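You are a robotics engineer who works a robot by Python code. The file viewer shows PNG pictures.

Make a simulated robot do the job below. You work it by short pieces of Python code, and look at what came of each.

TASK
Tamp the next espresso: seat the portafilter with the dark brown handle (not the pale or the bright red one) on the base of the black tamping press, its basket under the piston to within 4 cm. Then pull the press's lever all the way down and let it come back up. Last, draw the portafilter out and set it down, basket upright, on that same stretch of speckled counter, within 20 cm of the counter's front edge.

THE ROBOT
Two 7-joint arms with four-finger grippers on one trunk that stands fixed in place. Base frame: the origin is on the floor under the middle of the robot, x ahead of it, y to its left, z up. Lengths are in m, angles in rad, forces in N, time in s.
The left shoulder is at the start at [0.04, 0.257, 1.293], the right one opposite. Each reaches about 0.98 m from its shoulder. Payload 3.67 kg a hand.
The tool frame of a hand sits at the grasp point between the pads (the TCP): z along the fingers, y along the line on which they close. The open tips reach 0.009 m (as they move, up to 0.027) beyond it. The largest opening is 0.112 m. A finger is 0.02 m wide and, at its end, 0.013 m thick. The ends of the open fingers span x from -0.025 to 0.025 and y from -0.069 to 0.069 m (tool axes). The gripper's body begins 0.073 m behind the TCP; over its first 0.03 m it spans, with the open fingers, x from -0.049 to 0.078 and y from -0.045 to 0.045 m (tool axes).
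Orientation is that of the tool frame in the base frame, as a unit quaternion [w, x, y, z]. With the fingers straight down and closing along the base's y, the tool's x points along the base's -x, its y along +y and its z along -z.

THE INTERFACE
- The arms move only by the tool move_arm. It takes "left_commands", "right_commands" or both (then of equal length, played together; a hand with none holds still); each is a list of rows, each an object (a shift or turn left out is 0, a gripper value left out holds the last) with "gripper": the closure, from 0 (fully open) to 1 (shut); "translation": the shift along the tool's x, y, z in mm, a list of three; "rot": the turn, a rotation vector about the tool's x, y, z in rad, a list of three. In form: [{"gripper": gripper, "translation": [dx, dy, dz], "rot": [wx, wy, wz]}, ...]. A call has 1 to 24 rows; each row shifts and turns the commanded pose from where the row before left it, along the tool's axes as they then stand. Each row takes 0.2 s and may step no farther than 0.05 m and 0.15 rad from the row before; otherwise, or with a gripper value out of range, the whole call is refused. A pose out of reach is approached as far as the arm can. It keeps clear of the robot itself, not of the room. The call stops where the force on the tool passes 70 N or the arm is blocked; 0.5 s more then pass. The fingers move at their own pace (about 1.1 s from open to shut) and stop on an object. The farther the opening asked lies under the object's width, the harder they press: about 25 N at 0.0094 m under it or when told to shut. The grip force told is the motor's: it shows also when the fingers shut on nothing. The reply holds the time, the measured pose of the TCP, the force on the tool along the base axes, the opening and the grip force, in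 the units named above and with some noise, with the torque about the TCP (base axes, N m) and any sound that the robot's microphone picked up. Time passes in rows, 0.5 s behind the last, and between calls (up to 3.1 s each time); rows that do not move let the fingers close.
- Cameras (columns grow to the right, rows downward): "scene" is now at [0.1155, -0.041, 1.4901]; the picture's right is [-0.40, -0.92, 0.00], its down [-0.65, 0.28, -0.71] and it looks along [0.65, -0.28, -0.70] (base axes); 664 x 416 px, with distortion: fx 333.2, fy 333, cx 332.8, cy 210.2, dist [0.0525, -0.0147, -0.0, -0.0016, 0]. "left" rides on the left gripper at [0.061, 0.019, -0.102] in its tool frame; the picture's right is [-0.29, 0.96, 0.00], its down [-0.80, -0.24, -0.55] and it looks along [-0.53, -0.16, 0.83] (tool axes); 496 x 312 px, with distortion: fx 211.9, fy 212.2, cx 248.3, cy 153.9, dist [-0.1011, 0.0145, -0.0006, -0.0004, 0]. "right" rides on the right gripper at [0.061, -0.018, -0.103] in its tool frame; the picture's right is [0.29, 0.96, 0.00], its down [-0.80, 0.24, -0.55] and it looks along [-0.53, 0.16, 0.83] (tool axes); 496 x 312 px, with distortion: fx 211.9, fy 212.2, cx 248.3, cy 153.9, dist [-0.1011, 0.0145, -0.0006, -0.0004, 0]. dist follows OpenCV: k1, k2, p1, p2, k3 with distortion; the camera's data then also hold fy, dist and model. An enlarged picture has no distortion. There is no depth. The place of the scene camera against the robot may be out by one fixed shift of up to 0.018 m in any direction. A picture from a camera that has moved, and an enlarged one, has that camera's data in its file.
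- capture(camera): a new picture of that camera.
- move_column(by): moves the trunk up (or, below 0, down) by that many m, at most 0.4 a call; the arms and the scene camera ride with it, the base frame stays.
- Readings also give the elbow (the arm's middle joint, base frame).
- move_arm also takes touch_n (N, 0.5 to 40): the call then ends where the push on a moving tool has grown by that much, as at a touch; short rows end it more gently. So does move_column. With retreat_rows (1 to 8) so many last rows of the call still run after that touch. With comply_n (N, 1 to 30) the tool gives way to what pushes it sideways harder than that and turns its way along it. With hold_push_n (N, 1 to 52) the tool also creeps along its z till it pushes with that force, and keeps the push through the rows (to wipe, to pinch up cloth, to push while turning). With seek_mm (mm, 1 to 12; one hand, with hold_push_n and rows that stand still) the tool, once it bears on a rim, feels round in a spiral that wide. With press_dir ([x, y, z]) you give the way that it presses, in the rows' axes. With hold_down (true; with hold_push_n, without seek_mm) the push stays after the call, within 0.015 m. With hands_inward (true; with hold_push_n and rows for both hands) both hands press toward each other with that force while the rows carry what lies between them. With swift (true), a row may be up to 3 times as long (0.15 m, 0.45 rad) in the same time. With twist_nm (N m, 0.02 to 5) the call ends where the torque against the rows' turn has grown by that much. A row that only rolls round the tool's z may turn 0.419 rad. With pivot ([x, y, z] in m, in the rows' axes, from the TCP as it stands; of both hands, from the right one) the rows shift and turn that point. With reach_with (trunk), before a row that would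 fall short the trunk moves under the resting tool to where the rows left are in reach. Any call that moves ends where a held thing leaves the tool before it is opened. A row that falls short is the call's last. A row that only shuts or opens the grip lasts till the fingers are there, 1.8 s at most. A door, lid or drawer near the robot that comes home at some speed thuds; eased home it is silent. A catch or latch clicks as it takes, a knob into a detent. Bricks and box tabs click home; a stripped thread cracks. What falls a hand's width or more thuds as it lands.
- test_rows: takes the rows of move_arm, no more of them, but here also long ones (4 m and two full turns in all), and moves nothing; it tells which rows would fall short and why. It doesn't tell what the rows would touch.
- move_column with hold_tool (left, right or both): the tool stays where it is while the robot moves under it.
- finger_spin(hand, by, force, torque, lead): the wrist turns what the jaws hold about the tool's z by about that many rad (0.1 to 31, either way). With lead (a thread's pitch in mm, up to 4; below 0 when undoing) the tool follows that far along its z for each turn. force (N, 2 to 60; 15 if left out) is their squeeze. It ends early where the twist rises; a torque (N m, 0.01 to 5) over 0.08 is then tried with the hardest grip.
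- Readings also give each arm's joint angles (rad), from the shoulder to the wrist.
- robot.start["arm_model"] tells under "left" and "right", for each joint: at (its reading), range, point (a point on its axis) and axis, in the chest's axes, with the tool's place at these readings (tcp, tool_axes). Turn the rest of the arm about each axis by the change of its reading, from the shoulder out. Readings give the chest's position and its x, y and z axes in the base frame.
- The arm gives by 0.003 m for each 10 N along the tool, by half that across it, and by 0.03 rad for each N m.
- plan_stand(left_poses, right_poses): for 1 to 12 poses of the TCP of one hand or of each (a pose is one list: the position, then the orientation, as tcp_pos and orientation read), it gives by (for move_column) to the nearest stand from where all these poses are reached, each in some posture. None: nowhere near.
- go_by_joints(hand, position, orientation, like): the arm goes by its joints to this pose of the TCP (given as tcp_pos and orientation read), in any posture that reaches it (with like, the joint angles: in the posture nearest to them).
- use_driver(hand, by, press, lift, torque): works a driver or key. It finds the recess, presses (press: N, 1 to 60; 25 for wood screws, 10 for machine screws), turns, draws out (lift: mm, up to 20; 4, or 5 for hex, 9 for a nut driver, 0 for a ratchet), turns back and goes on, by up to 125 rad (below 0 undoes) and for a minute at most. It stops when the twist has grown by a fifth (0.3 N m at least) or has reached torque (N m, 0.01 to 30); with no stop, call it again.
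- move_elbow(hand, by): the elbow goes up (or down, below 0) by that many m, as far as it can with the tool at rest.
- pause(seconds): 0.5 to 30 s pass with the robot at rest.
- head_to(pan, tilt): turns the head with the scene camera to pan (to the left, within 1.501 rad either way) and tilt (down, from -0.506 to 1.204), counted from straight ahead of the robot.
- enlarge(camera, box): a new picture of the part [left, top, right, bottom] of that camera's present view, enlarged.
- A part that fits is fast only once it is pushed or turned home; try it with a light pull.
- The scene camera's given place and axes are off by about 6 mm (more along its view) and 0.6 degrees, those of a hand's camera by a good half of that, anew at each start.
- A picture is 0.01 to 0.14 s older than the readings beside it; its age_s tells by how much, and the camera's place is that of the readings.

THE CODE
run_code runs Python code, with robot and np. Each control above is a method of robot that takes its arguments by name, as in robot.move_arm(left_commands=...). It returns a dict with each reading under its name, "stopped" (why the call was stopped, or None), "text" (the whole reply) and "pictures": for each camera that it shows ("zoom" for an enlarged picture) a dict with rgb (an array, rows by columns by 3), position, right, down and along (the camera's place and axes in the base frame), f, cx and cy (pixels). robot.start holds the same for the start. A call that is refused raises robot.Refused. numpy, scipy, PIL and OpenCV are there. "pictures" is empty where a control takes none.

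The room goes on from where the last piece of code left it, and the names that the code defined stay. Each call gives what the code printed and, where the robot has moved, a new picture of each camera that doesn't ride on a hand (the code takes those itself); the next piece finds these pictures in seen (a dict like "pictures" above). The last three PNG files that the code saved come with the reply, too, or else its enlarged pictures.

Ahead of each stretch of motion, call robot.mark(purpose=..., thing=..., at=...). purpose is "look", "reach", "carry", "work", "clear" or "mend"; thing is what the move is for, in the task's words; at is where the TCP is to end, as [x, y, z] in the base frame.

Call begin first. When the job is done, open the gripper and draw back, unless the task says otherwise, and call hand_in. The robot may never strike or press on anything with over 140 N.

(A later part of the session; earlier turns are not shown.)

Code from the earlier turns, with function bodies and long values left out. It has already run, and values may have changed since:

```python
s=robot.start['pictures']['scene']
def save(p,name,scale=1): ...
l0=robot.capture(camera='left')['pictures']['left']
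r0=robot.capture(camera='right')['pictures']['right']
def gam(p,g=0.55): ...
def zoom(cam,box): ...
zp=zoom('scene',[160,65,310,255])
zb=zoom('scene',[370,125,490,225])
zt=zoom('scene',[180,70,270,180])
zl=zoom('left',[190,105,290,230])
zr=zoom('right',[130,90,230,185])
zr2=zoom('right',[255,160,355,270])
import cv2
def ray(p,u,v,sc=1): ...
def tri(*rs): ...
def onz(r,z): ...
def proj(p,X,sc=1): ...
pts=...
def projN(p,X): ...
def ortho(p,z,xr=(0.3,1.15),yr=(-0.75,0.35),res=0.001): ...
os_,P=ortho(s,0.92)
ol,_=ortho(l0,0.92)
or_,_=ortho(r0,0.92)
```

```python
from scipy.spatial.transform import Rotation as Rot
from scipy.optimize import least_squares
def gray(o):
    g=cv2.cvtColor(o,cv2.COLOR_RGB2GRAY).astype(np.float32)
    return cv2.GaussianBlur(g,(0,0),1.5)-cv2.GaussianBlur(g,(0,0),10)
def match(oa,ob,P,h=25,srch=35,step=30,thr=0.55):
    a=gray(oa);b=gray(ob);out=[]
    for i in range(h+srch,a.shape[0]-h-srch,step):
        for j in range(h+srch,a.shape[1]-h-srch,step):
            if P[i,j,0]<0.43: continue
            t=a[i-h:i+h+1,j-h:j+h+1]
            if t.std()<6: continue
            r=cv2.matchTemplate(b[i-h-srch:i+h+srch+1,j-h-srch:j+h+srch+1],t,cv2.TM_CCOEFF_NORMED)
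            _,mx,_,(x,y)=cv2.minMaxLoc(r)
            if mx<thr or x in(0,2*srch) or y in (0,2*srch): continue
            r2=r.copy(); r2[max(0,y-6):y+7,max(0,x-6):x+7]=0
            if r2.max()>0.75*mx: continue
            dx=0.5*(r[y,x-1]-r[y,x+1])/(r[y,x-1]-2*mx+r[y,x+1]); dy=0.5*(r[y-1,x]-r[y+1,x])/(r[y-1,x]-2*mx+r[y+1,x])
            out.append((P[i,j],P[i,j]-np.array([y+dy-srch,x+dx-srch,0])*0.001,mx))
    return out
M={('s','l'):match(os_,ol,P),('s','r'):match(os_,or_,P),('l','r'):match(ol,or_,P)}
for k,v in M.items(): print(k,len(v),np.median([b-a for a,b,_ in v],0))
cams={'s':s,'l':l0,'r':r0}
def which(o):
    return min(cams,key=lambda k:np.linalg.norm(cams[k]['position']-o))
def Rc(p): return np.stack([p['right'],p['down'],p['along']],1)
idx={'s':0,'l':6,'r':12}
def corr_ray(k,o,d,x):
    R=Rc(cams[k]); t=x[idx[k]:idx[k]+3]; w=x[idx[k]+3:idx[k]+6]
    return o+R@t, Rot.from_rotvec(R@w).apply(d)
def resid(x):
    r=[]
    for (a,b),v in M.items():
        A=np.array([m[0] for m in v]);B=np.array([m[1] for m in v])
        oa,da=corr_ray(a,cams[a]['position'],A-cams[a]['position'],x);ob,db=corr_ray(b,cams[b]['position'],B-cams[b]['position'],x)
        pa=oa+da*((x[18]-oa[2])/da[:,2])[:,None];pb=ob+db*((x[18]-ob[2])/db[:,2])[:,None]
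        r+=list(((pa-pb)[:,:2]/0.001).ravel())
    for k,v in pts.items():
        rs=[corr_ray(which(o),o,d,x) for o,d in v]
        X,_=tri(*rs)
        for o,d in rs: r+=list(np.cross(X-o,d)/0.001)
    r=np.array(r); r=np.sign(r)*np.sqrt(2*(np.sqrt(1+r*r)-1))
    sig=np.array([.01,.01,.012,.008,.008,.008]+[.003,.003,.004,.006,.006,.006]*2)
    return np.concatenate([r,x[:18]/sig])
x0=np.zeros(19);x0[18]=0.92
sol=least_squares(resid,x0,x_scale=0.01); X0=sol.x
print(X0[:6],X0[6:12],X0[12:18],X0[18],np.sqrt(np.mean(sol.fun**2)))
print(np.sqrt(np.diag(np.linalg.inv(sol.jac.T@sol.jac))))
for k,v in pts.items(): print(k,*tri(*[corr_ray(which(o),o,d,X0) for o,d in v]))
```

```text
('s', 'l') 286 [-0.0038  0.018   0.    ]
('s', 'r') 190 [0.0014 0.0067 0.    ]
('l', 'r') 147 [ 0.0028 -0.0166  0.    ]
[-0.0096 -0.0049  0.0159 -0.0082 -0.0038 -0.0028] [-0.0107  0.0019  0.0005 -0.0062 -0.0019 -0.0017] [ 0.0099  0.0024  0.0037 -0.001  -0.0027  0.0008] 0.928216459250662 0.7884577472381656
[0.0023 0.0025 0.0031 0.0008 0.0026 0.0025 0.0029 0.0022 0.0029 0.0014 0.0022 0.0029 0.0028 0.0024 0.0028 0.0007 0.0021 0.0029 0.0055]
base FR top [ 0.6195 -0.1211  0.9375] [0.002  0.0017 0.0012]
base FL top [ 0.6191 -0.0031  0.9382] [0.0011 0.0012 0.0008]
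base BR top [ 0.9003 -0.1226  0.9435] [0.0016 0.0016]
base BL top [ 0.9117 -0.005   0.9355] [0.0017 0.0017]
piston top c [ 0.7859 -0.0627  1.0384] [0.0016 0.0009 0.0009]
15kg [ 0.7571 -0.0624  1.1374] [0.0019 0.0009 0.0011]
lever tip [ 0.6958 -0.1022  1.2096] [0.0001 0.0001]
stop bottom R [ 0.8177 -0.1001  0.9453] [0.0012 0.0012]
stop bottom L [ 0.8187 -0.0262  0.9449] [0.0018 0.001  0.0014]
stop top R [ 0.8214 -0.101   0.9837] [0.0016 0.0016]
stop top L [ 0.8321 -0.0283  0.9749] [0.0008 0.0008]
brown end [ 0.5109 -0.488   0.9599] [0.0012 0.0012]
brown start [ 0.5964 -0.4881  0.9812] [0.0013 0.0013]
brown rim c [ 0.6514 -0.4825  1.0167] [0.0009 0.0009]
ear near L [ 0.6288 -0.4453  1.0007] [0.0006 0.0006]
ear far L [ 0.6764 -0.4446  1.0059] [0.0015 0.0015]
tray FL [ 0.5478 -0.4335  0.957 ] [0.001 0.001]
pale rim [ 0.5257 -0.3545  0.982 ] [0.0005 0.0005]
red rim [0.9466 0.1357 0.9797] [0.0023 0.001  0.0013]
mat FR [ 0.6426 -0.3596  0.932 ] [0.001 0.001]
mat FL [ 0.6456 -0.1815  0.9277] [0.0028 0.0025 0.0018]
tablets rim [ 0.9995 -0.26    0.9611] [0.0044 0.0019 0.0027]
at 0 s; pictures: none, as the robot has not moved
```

```python
def resid(x):
    r=[]
    for (a,b),v in M.items():
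        A=np.array([m[0] for m in v]);B=np.array([m[1] for m in v])
        oa,da=corr_ray(a,cams[a]['position'],A-cams[a]['position'],x);ob,db=corr_ray(b,cams[b]['position'],B-cams[b]['position'],x)
        pa=oa+da*((x[18]-oa[2])/da[:,2])[:,None];pb=ob+db*((x[18]-ob[2])/db[:,2])[:,None]
        L=(np.linalg.norm(pa-oa,axis=1)+np.linalg.norm(pb-ob,axis=1))/2
        r+=list(((pa-pb)[:,:2]/L[:,None]/0.002).ravel())
    for k,v in pts.items():
        rs=[corr_ray(which(o),o,d,x) for o,d in v]
        X,_=tri(*rs)
        for o,d in rs: r+=list(np.cross(X-o,d)/np.linalg.norm(X-o)/0.001)
    r=np.array(r); r=np.sign(r)*np.sqrt(2*(np.sqrt(1+r*r)-1))
    sig=np.array([.01,.01,.012,.008,.008,.008]+[.003,.003,.004,.006,.006,.006]*2)
    return np.concatenate([r,x[:18]/sig])
sol=least_squares(resid,x0,x_scale=0.01); X0=sol.x
print(X0[:6],X0[6:12],X0[12:18],X0[18],np.sqrt(np.mean(sol.fun**2)))
print(np.sqrt(np.diag(np.linalg.inv(sol.jac.T@sol.jac))))
for k,v in pts.items(): print(k,*tri(*[corr_ray(which(o),o,d,X0) for o,d in v]))
```

```text
[-0.01    0.002   0.0083 -0.0085 -0.0044 -0.0032] [-0.0011  0.0026 -0.004  -0.0053 -0.0012 -0.0019] [ 0.0009 -0.0024  0.0032 -0.0009 -0.002   0.0009] 0.9039439775125113 0.6174878049935205
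[0.0023 0.0026 0.0031 0.0011 0.0027 0.0025 0.0029 0.0023 0.0029 0.0018 0.0023 0.003  0.0028 0.0024 0.0028 0.001  0.0022 0.0029 0.0056]
base FR top [ 0.6318 -0.1198  0.9136] [0.0021 0.0017 0.0012]
base FL top [0.6313 0.0034 0.9143] [0.0011 0.0012 0.0008]
base BR top [ 0.9254 -0.1212  0.9195] [0.0016 0.0016]
base BL top [0.9365 0.0016 0.9118] [0.0017 0.0017]
piston top c [ 0.8057 -0.0588  1.0188] [0.0016 0.0008 0.0009]
15kg [ 0.7757 -0.0585  1.1223] [0.0018 0.0009 0.0011]
lever tip [ 0.7115 -0.1001  1.1979] [0.0002 0.0002]
stop bottom R [ 0.839  -0.0978  0.9214] [0.0012 0.0012]
stop bottom L [ 0.8399 -0.0206  0.9212] [0.0018 0.001  0.0014]
stop top R [ 0.8429 -0.0987  0.9615] [0.0016 0.0016]
stop top L [ 0.8535 -0.0228  0.9528] [0.0008 0.0008]
brown end [ 0.5184 -0.503   0.9371] [0.0012 0.0012]
brown start [ 0.6078 -0.5031  0.9592] [0.0012 0.0012]
brown rim c [ 0.6653 -0.4972  0.9961] [0.0008 0.0008]
ear near L [ 0.6416 -0.4584  0.9795] [0.0006 0.0006]
ear far L [ 0.6915 -0.4577  0.9848] [0.0014 0.0014]
tray FL [ 0.557  -0.4461  0.9339] [0.0009 0.0009]
pale rim [ 0.5339 -0.3637  0.96  ] [0.0005 0.0005]
red rim [0.9735 0.1486 0.9575] [0.0023 0.001  0.0014]
mat FR [ 0.656  -0.3689  0.9078] [0.001 0.001]
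mat FL [ 0.6591 -0.1829  0.9033] [0.0028 0.0026 0.0018]
tablets rim [ 1.0288 -0.2647  0.9379] [0.0044 0.0019 0.0027]
at 0 s; pictures: none, as the robot has not moved
```

```python
def fix(p,k,x=None):
    x=X0 if x is None else x
    R=Rc(p); t=x[idx[k]:idx[k]+3]; w=x[idx[k]+3:idx[k]+6]
    R2=Rot.from_rotvec(R@w).as_matrix()@R
    return dict(p,position=p['position']+R@t,right=R2[:,0],down=R2[:,1],along=R2[:,2])
zb2=zoom('scene',[400,143,460,213]); zpale=zoom('scene',[335,200,425,265]); zg=zoom('scene',[340,20,480,220])
save(gam(zb2,0.7),'zb2.png',2); save(gam(zpale,0.7),'zpale.png',2); save(gam(zg),'zg.png',2)
```

```text
at 0 s; pictures: zb2.png, zpale.png, zg.png
```

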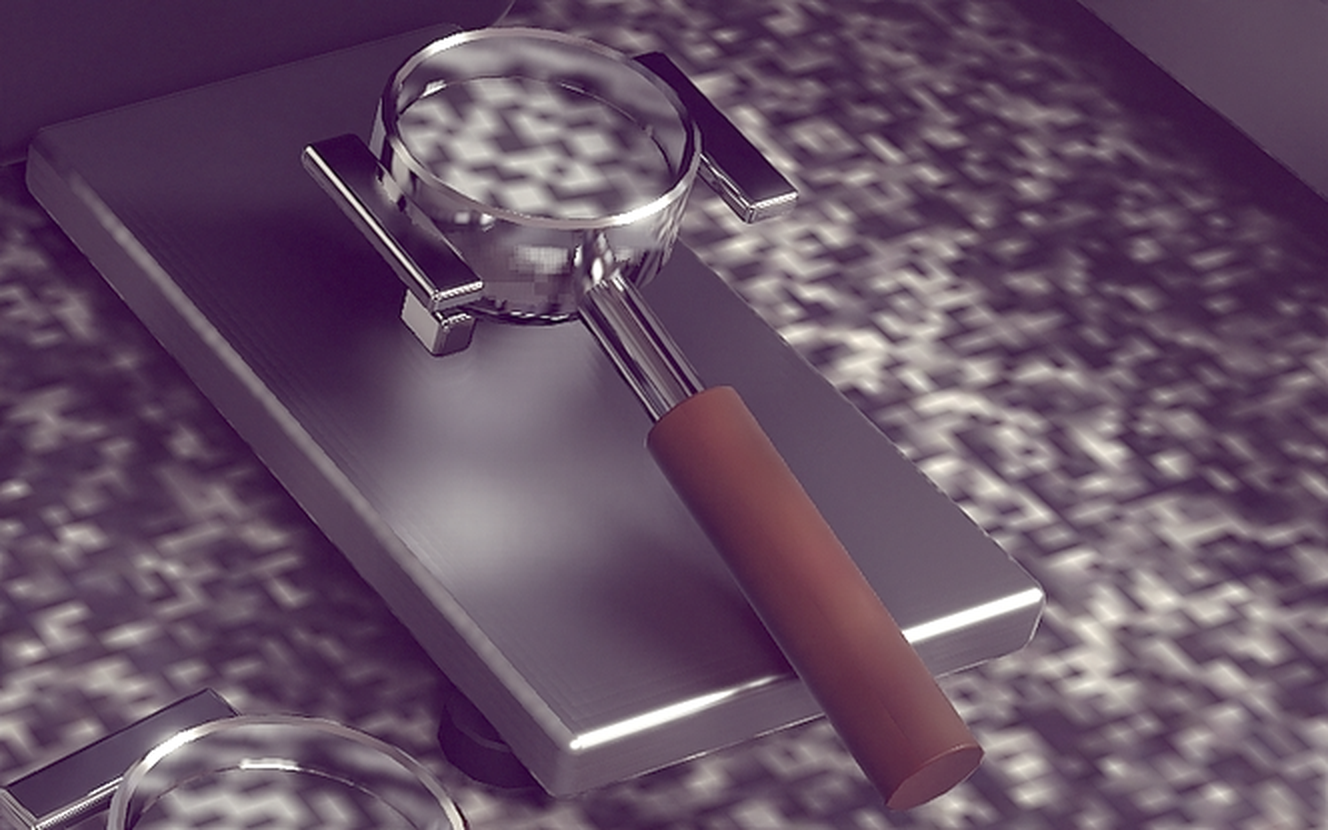

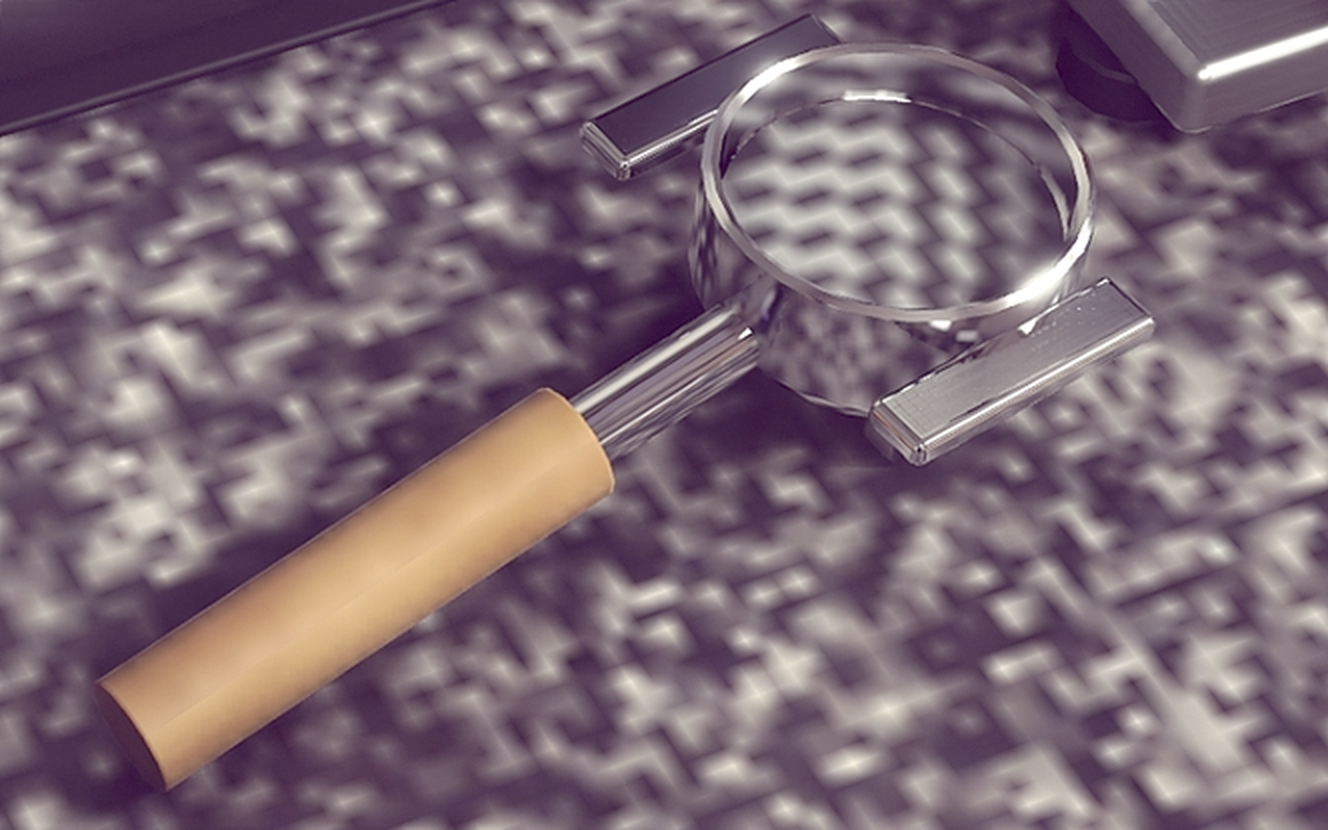

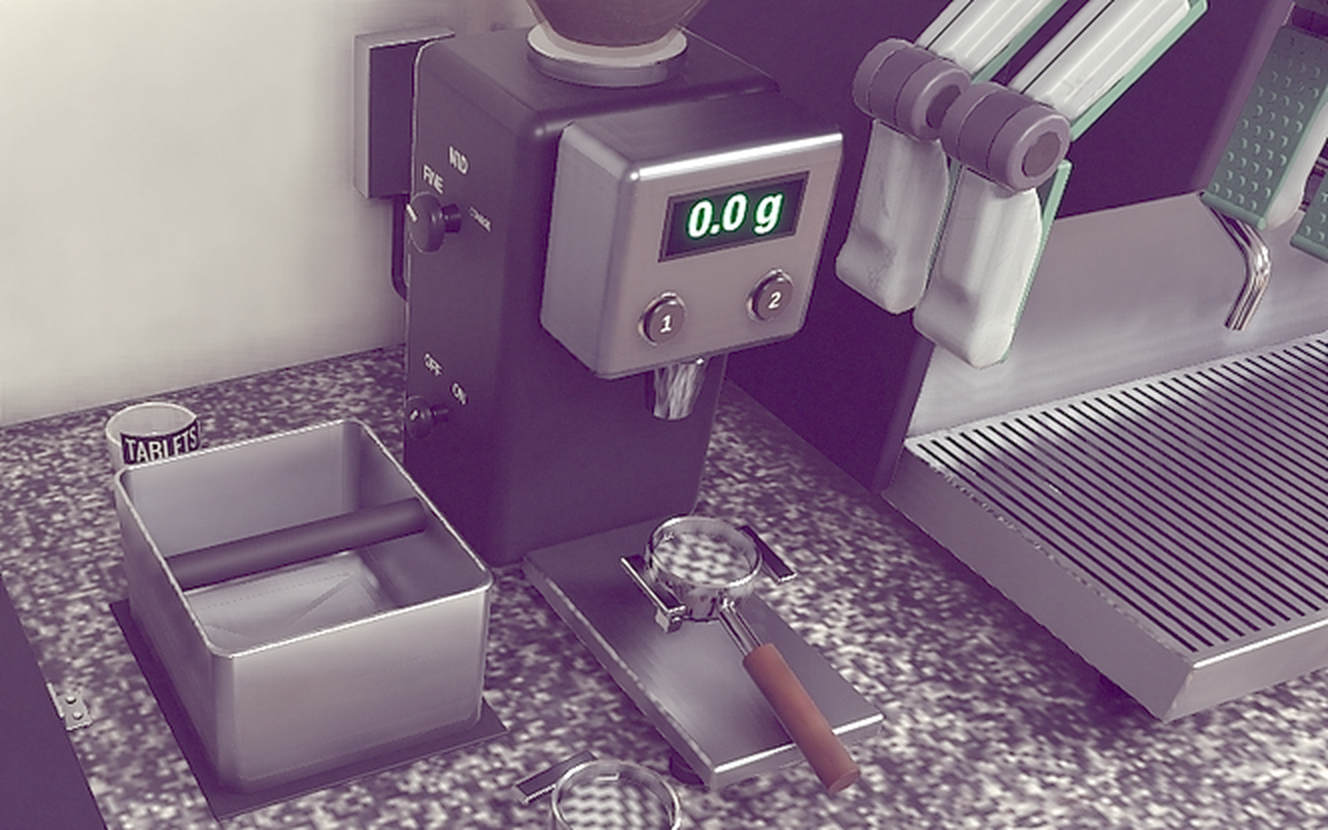

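```python
F=lambda p,k='s':fix(p,k)
def onx(r,x):
    o,d=r; return o+d*(x-o[0])/d[0]
def ony(r,y):
    o,d=r; return o+d*(y-o[1])/d[1]
print('tray FL',onz(ray(F(zb2),575,744,2),0.934),'FR',onz(ray(F(zb2),1038,595,2),0.934),'BL',onz(ray(F(zb2),38,133,2),0.934))
print('foot L',onz(ray(F(zb2),437,355,2),0.935),onz(ray(F(zb2),403,320,2),0.935),onz(ray(F(zb2),468,345,2),0.935))
print('ear R near',onz(ray(F(zb2),797,197,2),0.9795),'far',onz(ray(F(zb2),659,54,2),0.9848))
print('spout',ony(ray(F(zg),672,412,2),-0.50))
for x in (0.64,0.66,0.68): print('head',onx(ray(F(zg),632,176,2),x),onx(ray(F(zg),842,137,2),x),onx(ray(F(zg),603,375,2),x))
print('head top edge',tri(ray(F(zg),632,176,2),ray(F(l0,'l'),213,457,2)),tri(ray(F(zg),842,137,2),ray(F(l0,'l'),149,466,2)))
print('box rim FL',tri(ray(F(zp),960,492,2),ray(F(zl,'l'),368,386,3),ray(F(zr2,'r'),447,260,3)))
print('box rim FR',tri(ray(F(zp),1243,414,2),ray(F(zr,'r'),1078,878,3)))
print('mach tray bottom',onz(ray(F(zg),1165,720,2),0.915))
print('tamper top',tri(ray(F(s),495,538,2),ray(F(l0,'l'),443,177,2)),'base',onz(ray(F(s),506,578,2),0.915))
print('pale end',tri(ray(F(zpale),133,735,2),ray(F(r0,'r'),573,246,2)),'start',tri(ray(F(zpale),579,442,2),ray(F(zr,'r'),1445,334,3)))
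for u,v in ((200,817),(735,600),(1240,405)): print('edge',onz(ray(F(s),u,v,2),0.904))
print('brown end',tri(ray(F(zb2),936,777,2),ray(F(zr,'r'),666,108,3)),'start',tri(ray(F(zb2),690,416,2),ray(F(zr,'r'),610,452,3)))
print('lever pts')
for n,(u,v) in {'tip':(554,726),'gripend':(652,771),'pin':(672,790),'axle':(697,818),'axle end':(678,821)}.items(): print(n,ony(ray(F(zl,'l'),u,v,3),-0.100))
print('axle',tri(ray(F(zt),680,258,2),ray(F(zl,'l'),722,815,3)))
print('head front top L',tri(ray(F(zt),515,322,2),ray(F(zl,'l'),792,718,3)),'R',tri(ray(F(zt),672,296,2),ray(F(zl,'l'),693,737,3)))
print('head front bot L',tri(ray(F(zt),553,494,2),ray(F(zr2,'r'),793,747,3)),'R',tri(ray(F(zt),715,465,2),ray(F(zr2,'r'),683,731,3)))
zl2=zoom('left',[205,175,260,225]); zt2=zoom('scene',[215,85,255,120])
save(gam(zl2),'zl2.png',3); save(gam(zt2),'zt2.png',2)
```

```text
tray FL [ 0.5554 -0.4461  0.934 ] FR [ 0.5549 -0.5583  0.934 ] BL [ 0.7774 -0.4463  0.934 ]
foot L [ 0.6693 -0.4865  0.935 ] [ 0.6827 -0.4863  0.935 ] [ 0.6695 -0.4947  0.935 ]
ear R near [ 0.6401 -0.548   0.9795] far [ 0.6893 -0.5461  0.9848]
spout [ 0.7231 -0.5     1.0556]
head [ 0.64   -0.3908  1.2391] [ 0.64   -0.5015  1.2393] [ 0.64   -0.3907  1.1449]
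head [ 0.66   -0.4047  1.2296] [ 0.66   -0.5196  1.2298] [ 0.66   -0.4045  1.1318]
head [ 0.68   -0.4185  1.2202] [ 0.68   -0.5377  1.2204] [ 0.68   -0.4183  1.1187]
head top edge (array([ 0.727 , -0.4515,  1.1987]), array([0.0008, 0.0008])) (array([ 0.719 , -0.5733,  1.2025]), array([0.0006, 0.0006]))
box rim FL (array([ 0.6716, -0.1976,  1.0112]), array([0.0005, 0.0006, 0.0003]))
box rim FR (array([ 0.6713, -0.3568,  1.0128]), array([0.0004, 0.0004]))
mach tray bottom [ 0.5009 -0.7315  0.915 ]
tamper top (array([ 0.5046, -0.0286,  0.9814]), array([0.001, 0.001])) base [ 0.5056 -0.0282  0.915 ]
pale end (array([ 0.5029, -0.2077,  0.9233]), array([0.0002, 0.0002])) start (array([ 0.5224, -0.2977,  0.9354]), array([0.0014, 0.0014]))
edge [0.4029 0.2286 0.904 ]
edge [ 0.4021 -0.2246  0.904 ]
edge [ 0.4012 -0.9136  0.904 ]
brown end (array([ 0.5184, -0.5029,  0.9373]), array([0.0011, 0.0011])) start (array([ 0.6077, -0.5027,  0.9602]), array([0.0007, 0.0007]))
lever pts
tip [ 0.711  -0.1     1.1985]
gripend [ 0.7947 -0.1     1.147 ]
pin [ 0.8163 -0.1     1.1386]
axle [ 0.8455 -0.1     1.1292]
axle end [ 0.8253 -0.1     1.1469]
axle (array([ 0.8588, -0.0926,  1.1169]), array([0.0019, 0.0019]))
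head front top L (array([ 0.7863, -0.0402,  1.143 ]), array([0., 0.])) R (array([ 0.7875, -0.0811,  1.1409]), array([0.0002, 0.0002]))
head front bot L (array([ 0.7828, -0.0368,  1.093 ]), array([0., 0.])) R (array([ 0.779 , -0.0808,  1.0953]), array([0.0015, 0.0015]))
at 0 s; pictures: zl2.png, zt2.png
```

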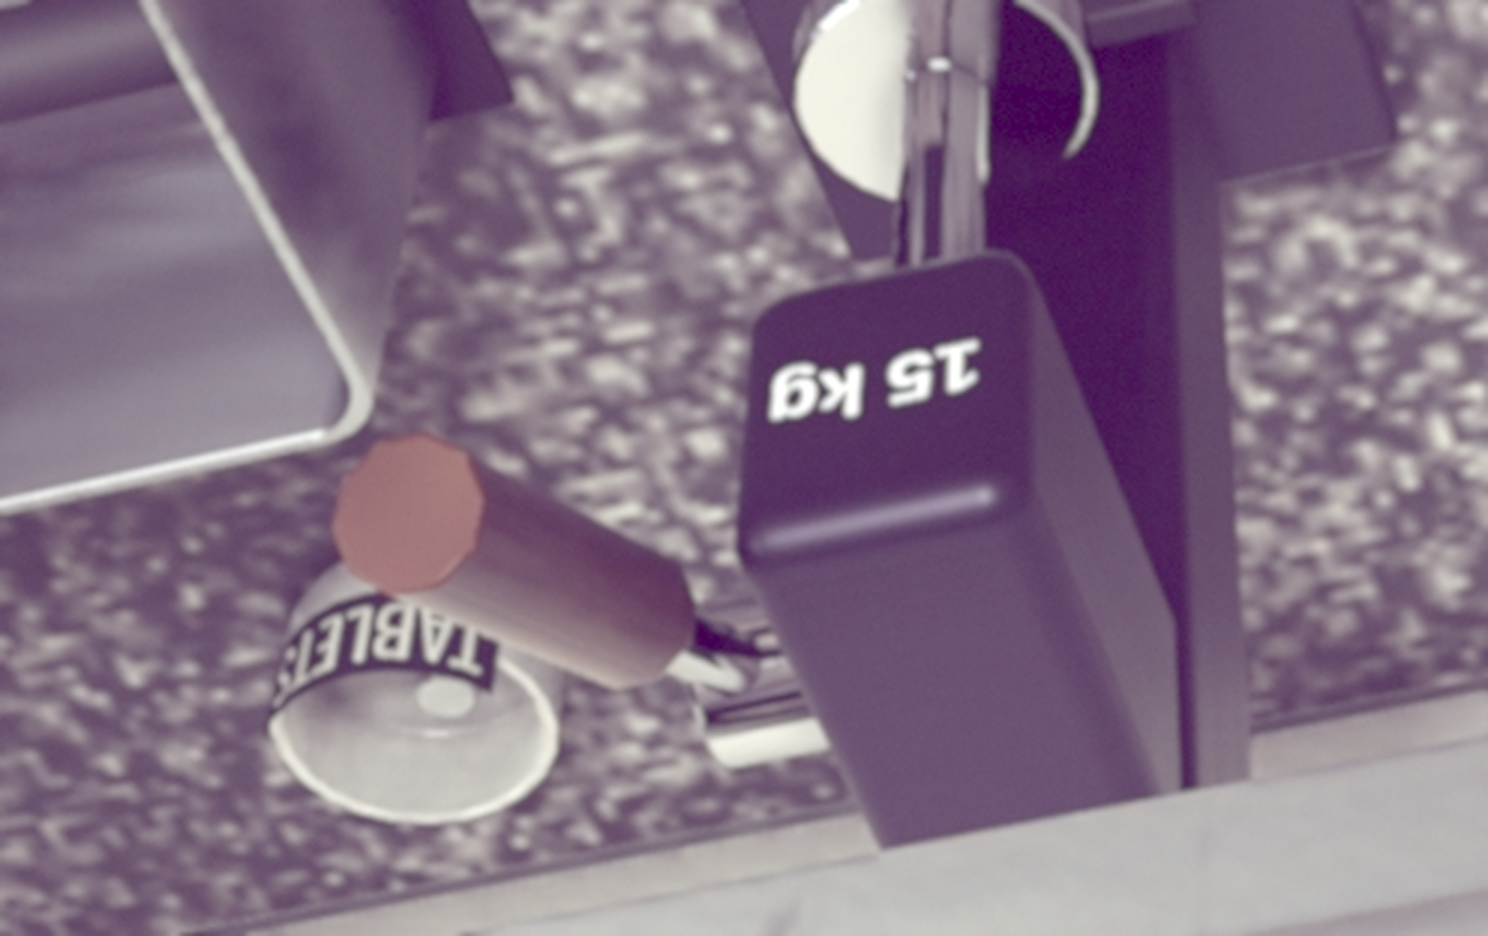

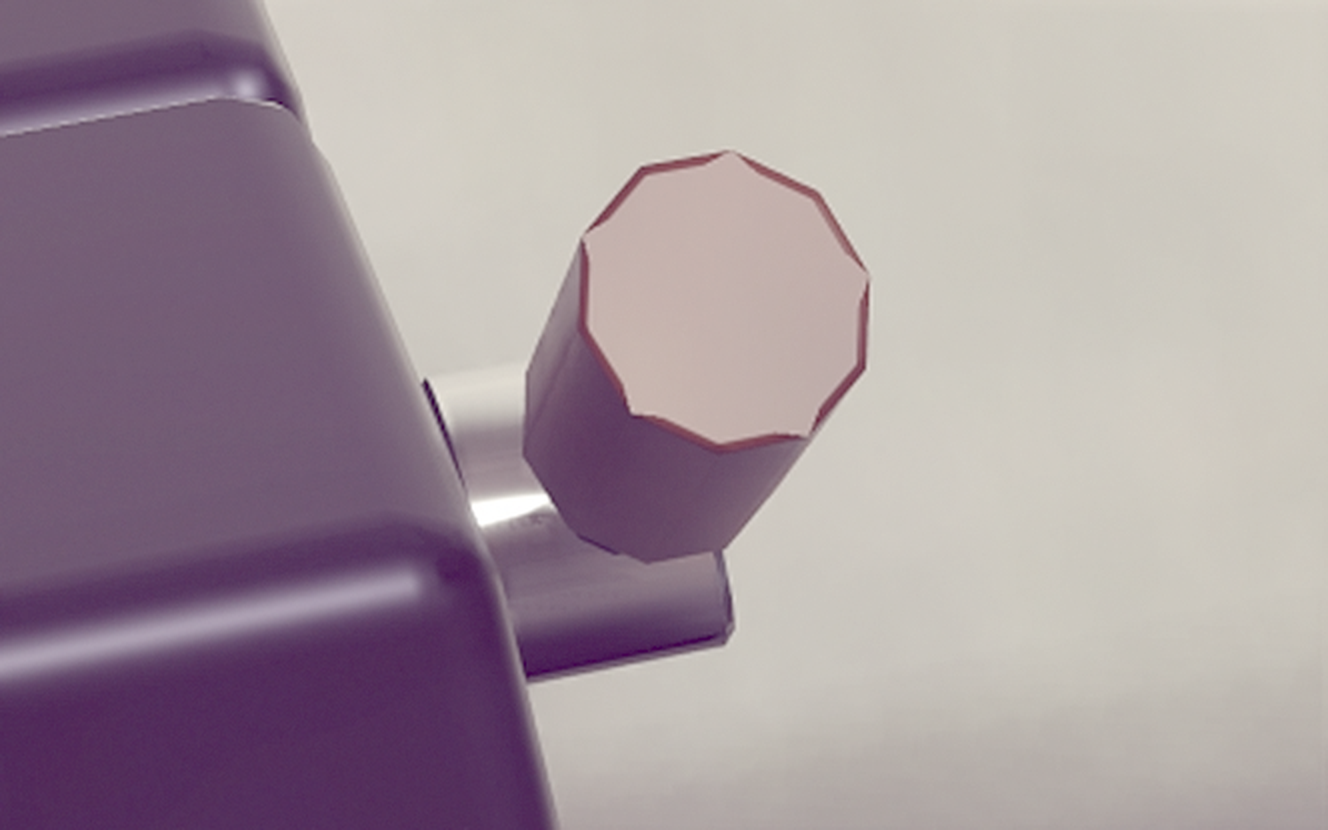

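```python
zrp=zoom('right',[205,98,295,150]); zrb=zoom('right',[145,95,195,180]); zlp=zoom('left',[90,90,180,160])
save(gam(zrp,0.7),'zrp.png',3); save(gam(zrb,0.7),'zrb.png',3); save(gam(zlp,0.7),'zlp.png',3)
```

```text
at 0 s; pictures: zrp.png, zrb.png, zlp.png
```

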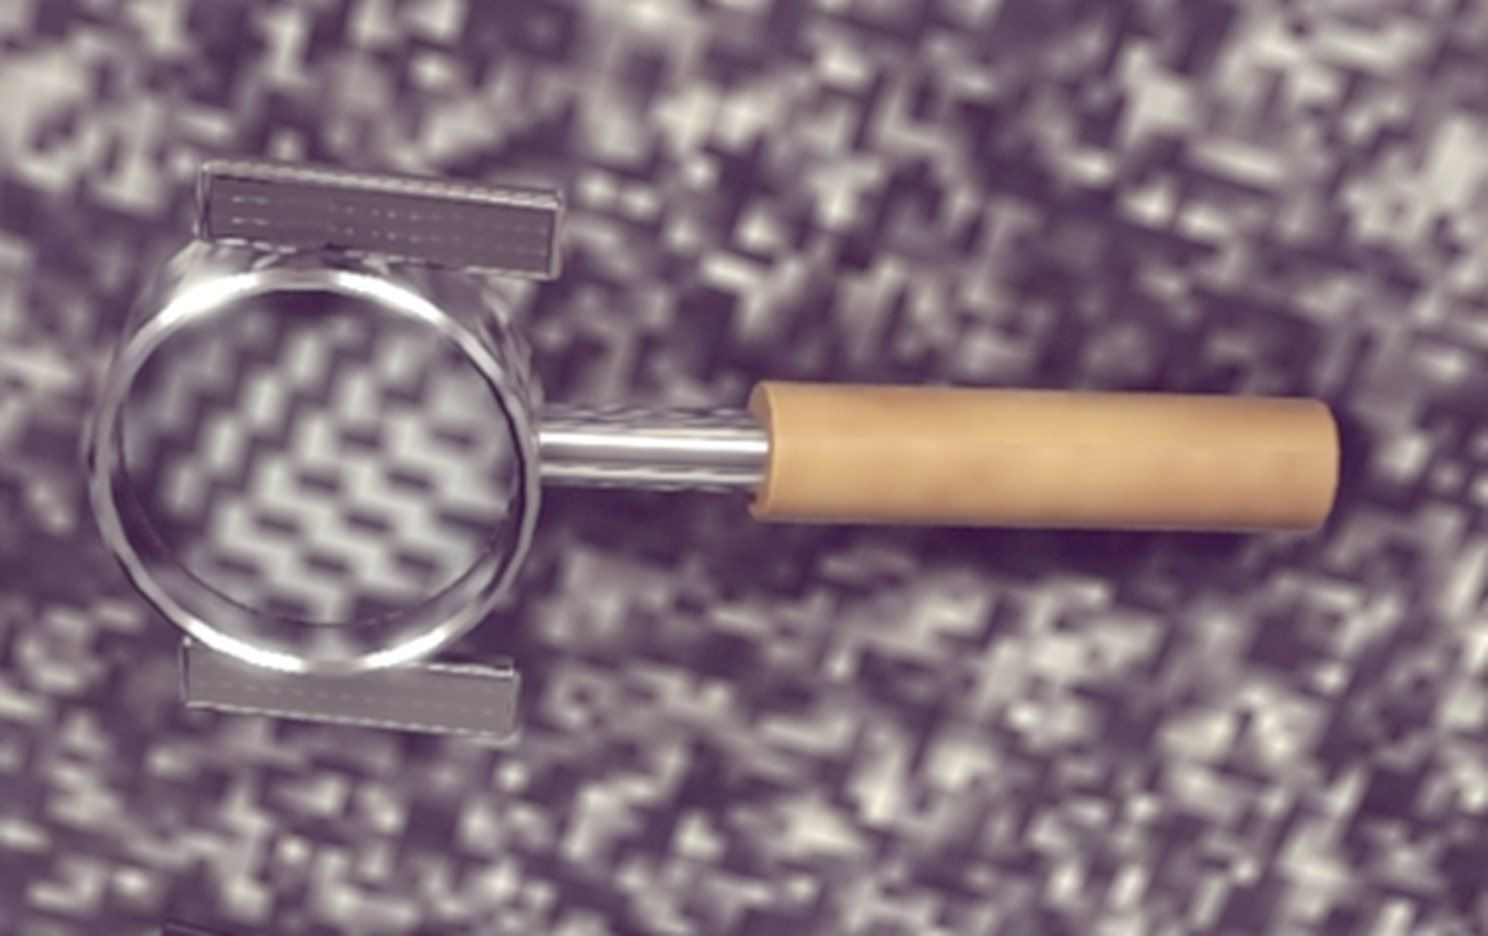

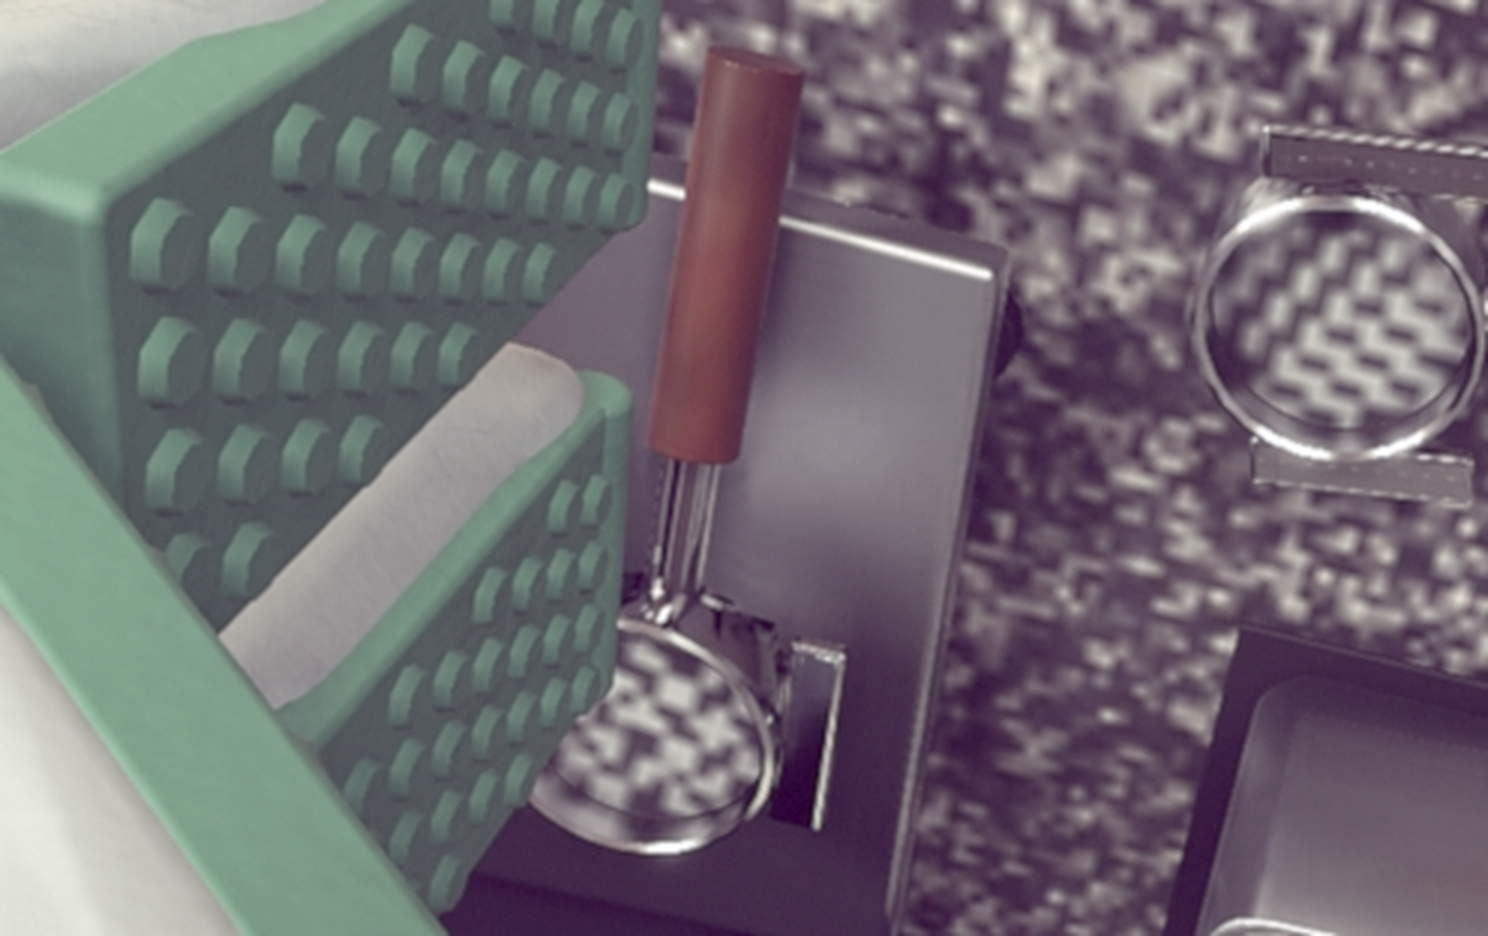

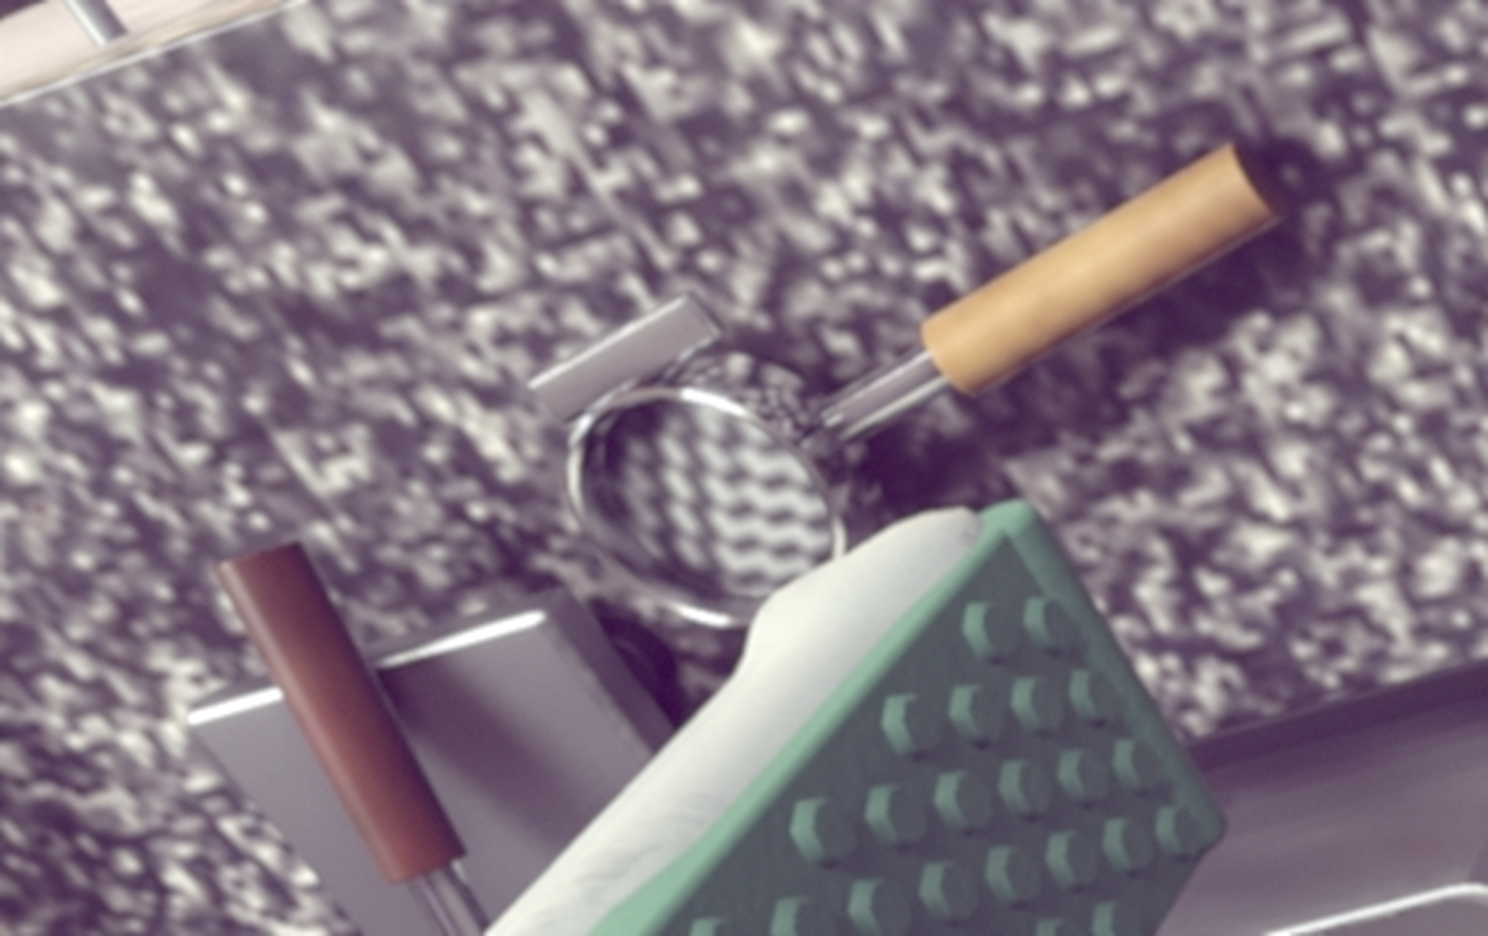

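```python
S=lambda p,u,v:ray(F(p),u,v,2); Rr=lambda p,u,v:ray(F(p,'r'),u,v,3); L=lambda p,u,v:ray(F(p,'l'),u,v,3)
q={
'pale end':[S(zpale,133,735),Rr(zrp,1316,465),L(zlp,1256,179)],
'pale start':[S(zpale,579,442),Rr(zrp,762,450),L(zlp,946,360)],
'pale rim':[S(zpale,899,181),Rr(zrp,316,472),L(zlp,707,506)],
'pale ear a':[S(zpale,920,450),Rr(zrp,560,200),L(zlp,686,299)],
'pale ear b':[S(zpale,1152,317),Rr(zrp,206,171),L(zlp,531,387)],
'pale ear c':[S(zpale,588,123),Rr(zrp,514,738)],
'pale ear d':[S(zpale,812,15),Rr(zrp,187,706)],
'brown end':[S(zb2,936,777),Rr(zrb,756,61),L(zlp,259,554)],
'brown start':[S(zb2,690,416),Rr(zrb,695,453),L(zlp,427,868)],
'brown rim':[S(zb2,541,128),Rr(zrb,643,736)],
'brown ear n':[S(zb2,433,296),Rr(zrb,843,659)],
'brown ear f':[S(zb2,306,146),Rr(zrb,820,829)],
'tray FL':[S(zb2,575,744),Rr(zrb,989,273),L(zlp,541,616)],
'tray FR':[S(zb2,1038,595),L(zlp,193,718)],
}
Q={}
for k,v in q.items(): Q[k],e=tri(*v); print(k,Q[k],e)
for n in('pale','brown'):
    d=Q[n+' start']-Q[n+' end']; print(n,np.linalg.norm(d),np.degrees(np.arcsin(d[2]/np.linalg.norm(d))))
    d=Q[n+' rim']-Q[n+' end']; print(n,np.linalg.norm(d),np.degrees(np.arcsin(d[2]/np.linalg.norm(d))))
print('dia',138/3/zrp['f']*((Q['pale start']-zrp['position'])@zrp['along']))
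```

```text
pale end [ 0.5092 -0.2089  0.916 ] [0.0018 0.001  0.0012]
pale start [ 0.5245 -0.2986  0.9333] [0.002  0.0011 0.0017]
pale rim [ 0.5365 -0.3646  0.9572] [0.0015 0.0008 0.001 ]
pale ear a [ 0.4878 -0.3406  0.9504] [0.0016 0.001  0.0016]
pale ear b [ 0.4968 -0.3906  0.9521] [0.0019 0.0011 0.0012]
pale ear c [ 0.572  -0.3241  0.9555] [0.0013 0.0013]
pale ear d [ 0.5814 -0.3746  0.9545] [0.0014 0.0014]
brown end [ 0.5209 -0.5045  0.9341] [0.0018 0.0011 0.0012]
brown start [ 0.6099 -0.5033  0.9586] [0.0018 0.0011 0.0007]
brown rim [ 0.6679 -0.4991  0.9937] [0.001 0.001]
brown ear n [ 0.642  -0.4586  0.9806] [0.0011 0.0011]
brown ear f [ 0.6912 -0.4576  0.9855] [0.0011 0.0011]
tray FL [ 0.5597 -0.4478  0.93  ] [0.0018 0.001  0.0013]
tray FR [ 0.5629 -0.568   0.9236] [0.0002 0.0002]
pale 0.09261160504345718 10.78723005191455
pale 0.16338296757369972 14.602566809281189
brown 0.09229624491196663 15.38526072959743
brown 0.15866990849791243 22.030818888302818
dia 0.02171180472055838
at 0 s; pictures: none, as the robot has not moved
```

```python
from scipy.spatial.transform import Slerp
from scipy.interpolate import BSpline
def q2R(q): return Rot.from_quat([q[1],q[2],q[3],q[0]])
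def R2q(R): x,y,z,w=R.as_quat(); return [w,x,y,z]
Rdown=Rot.from_matrix(np.diag([-1.,1,-1]))
def ori(pitch,yaw=0): return Rot.from_euler('z',yaw,degrees=True)*Rot.from_euler('y',-pitch,degrees=True)*Rdown
state=dict(robot.start)
def cur(h='right'): return np.array(state[h+'_tcp_pos']),q2R(state[h+'_orientation'])
def rows_from(p0,R0,poses,grips=None):
    rows=[];p,R=p0,R0
    for i,(p1,R1) in enumerate(poses):
        r={'translation':[float(v) for v in R.inv().apply(p1-p)*1000],'rot':[float(v) for v in (R.inv()*R1).as_rotvec()]}
        if grips is not None and grips[i] is not None: r['gripper']=float(grips[i])
        rows.append(r);p,R=p1,R1
    return rows
def ease(n,a=0.25):
    t=(np.arange(n)+0.5)/n; v=np.minimum(1,np.minimum(t,1-t)/a); return np.cumsum(v)/v.sum()
def path(ctrl,R0,R1,n,a=0.25,rs=(0,1)):
    ctrl=np.array(ctrl,float);k=min(3,len(ctrl)-1)
    kn=np.r_[[0]*k,np.linspace(0,1,len(ctrl)-k+1),[1]*k]
    c=BSpline(kn,ctrl,k)(np.linspace(0,1,400)); sl=np.r_[0,np.cumsum(np.linalg.norm(np.diff(c,axis=0),axis=1))]
    e=ease(n,a); sp=Slerp([0,1],Rot.concatenate([R0,R1]))
    return [(np.array([np.interp(u*sl[-1],sl,c[:,j]) for j in range(3)]),sp(float(np.clip((u-rs[0])/(rs[1]-rs[0]),0,1)))) for u in e]
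def mv(rows,h='right',**kw):
    r=robot.move_arm(**{h+'_commands':rows},**kw); state.update(r); print(r['text']); return r
def maxstep(rows): return max(np.linalg.norm(r['translation']) for r in rows),max(np.linalg.norm(r['rot']) for r in rows)
G=np.array([0.580,-0.503,0.951]); Rg=ori(27); zg_=Rg.apply([0,0,1]); print(zg_)
pre=G-0.095*zg_
p0,R0=cur()
ps=path([p0,pre-0.10*zg_,pre],R0,Rg,12,rs=(0,0.9))
rows=rows_from(p0,R0,ps,[0.45]*12); print(pre,maxstep(rows))
print(robot.test_rows(right_commands=rows)['text'])
print(robot.plan_stand(right_poses=[list(G)+R2q(Rg),[0.71,-0.059,0.96]+R2q(ori(22)),[0.72,-0.10,1.20]+R2q(ori(60)),[0.72,-0.10,1.03]+R2q(ori(60)),[0.5,0.1,0.95]+R2q(ori(22))])['text'])
```

```text
[ 0.454  0.    -0.891]
[ 0.5369 -0.503   1.0356] (np.float64(41.56293231126273), np.float64(0.058425067206528306))
every row is in reach
by: 0.0
at 0 s; pictures: scene
```

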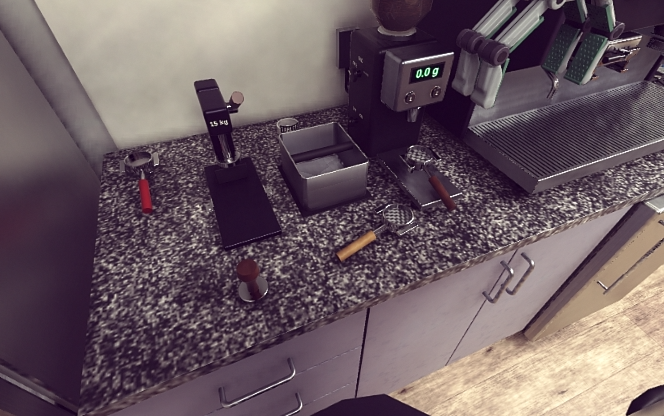

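```python
robot.mark(purpose='reach',thing='portafilter with the dark brown handle',at=[float(v) for v in G-0.017*zg_])
r=mv(rows); st1=dict(state)
r1=robot.capture(camera='right')['pictures']['right']; l1=robot.capture(camera='left')['pictures']['left']
zs1=zoom('scene',[380,80,560,230])
save(gam(r1,0.7),'r1.png',3); save(gam(zs1,0.7),'zs1.png',2); save(gam(l1,0.7),'l1.png',2)
```

```text
time: 3.2
left_tcp_pos: [0.4217, 0.0773, 1.4574]
left_orientation: [-0.002, 0.0, 1.0, 0.001]
left_force: [-0.4, 1.5, 0.4]
left_moment: [-0.02, -0.01, -0.04]
left_width: 0.1118
left_gripper_force: 0.1
left_joint angles: [2.311, 0.546, -1.497, 1.609, 2.262, -1.962, 1.229]
left_elbow: [0.275, 0.4126, 1.5089]
right_tcp_pos: [0.5369, -0.5024, 1.0387]
right_orientation: [0.232, -0.001, 0.973, 0.0]
right_force: [-0.1, -0.4, -1.2]
right_moment: [0.04, 0.0, 0.0]
right_width: 0.0611
right_gripper_force: 0.1
right_joint angles: [0.426, 1.681, -0.614, 1.986, -1.756, 0.925, -2.698]
right_elbow: [0.0559, -0.61, 1.3221]
right joints allow a turn about the tool's z of: [5.585, -0.175]
trunk travel left (down, up): [-0.414, 0.1]
chest position: [0.0035, -0.0038, 1.2919]
chest axes: [[1.0, 0.0, -0.0035], [0.0, 1.0, 0.0016], [0.0035, -0.0016, 1.0]]
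head pan, tilt: [-0.408, 0.777]
at 3 s; pictures: scene, r1.png, zs1.png, l1.png
```

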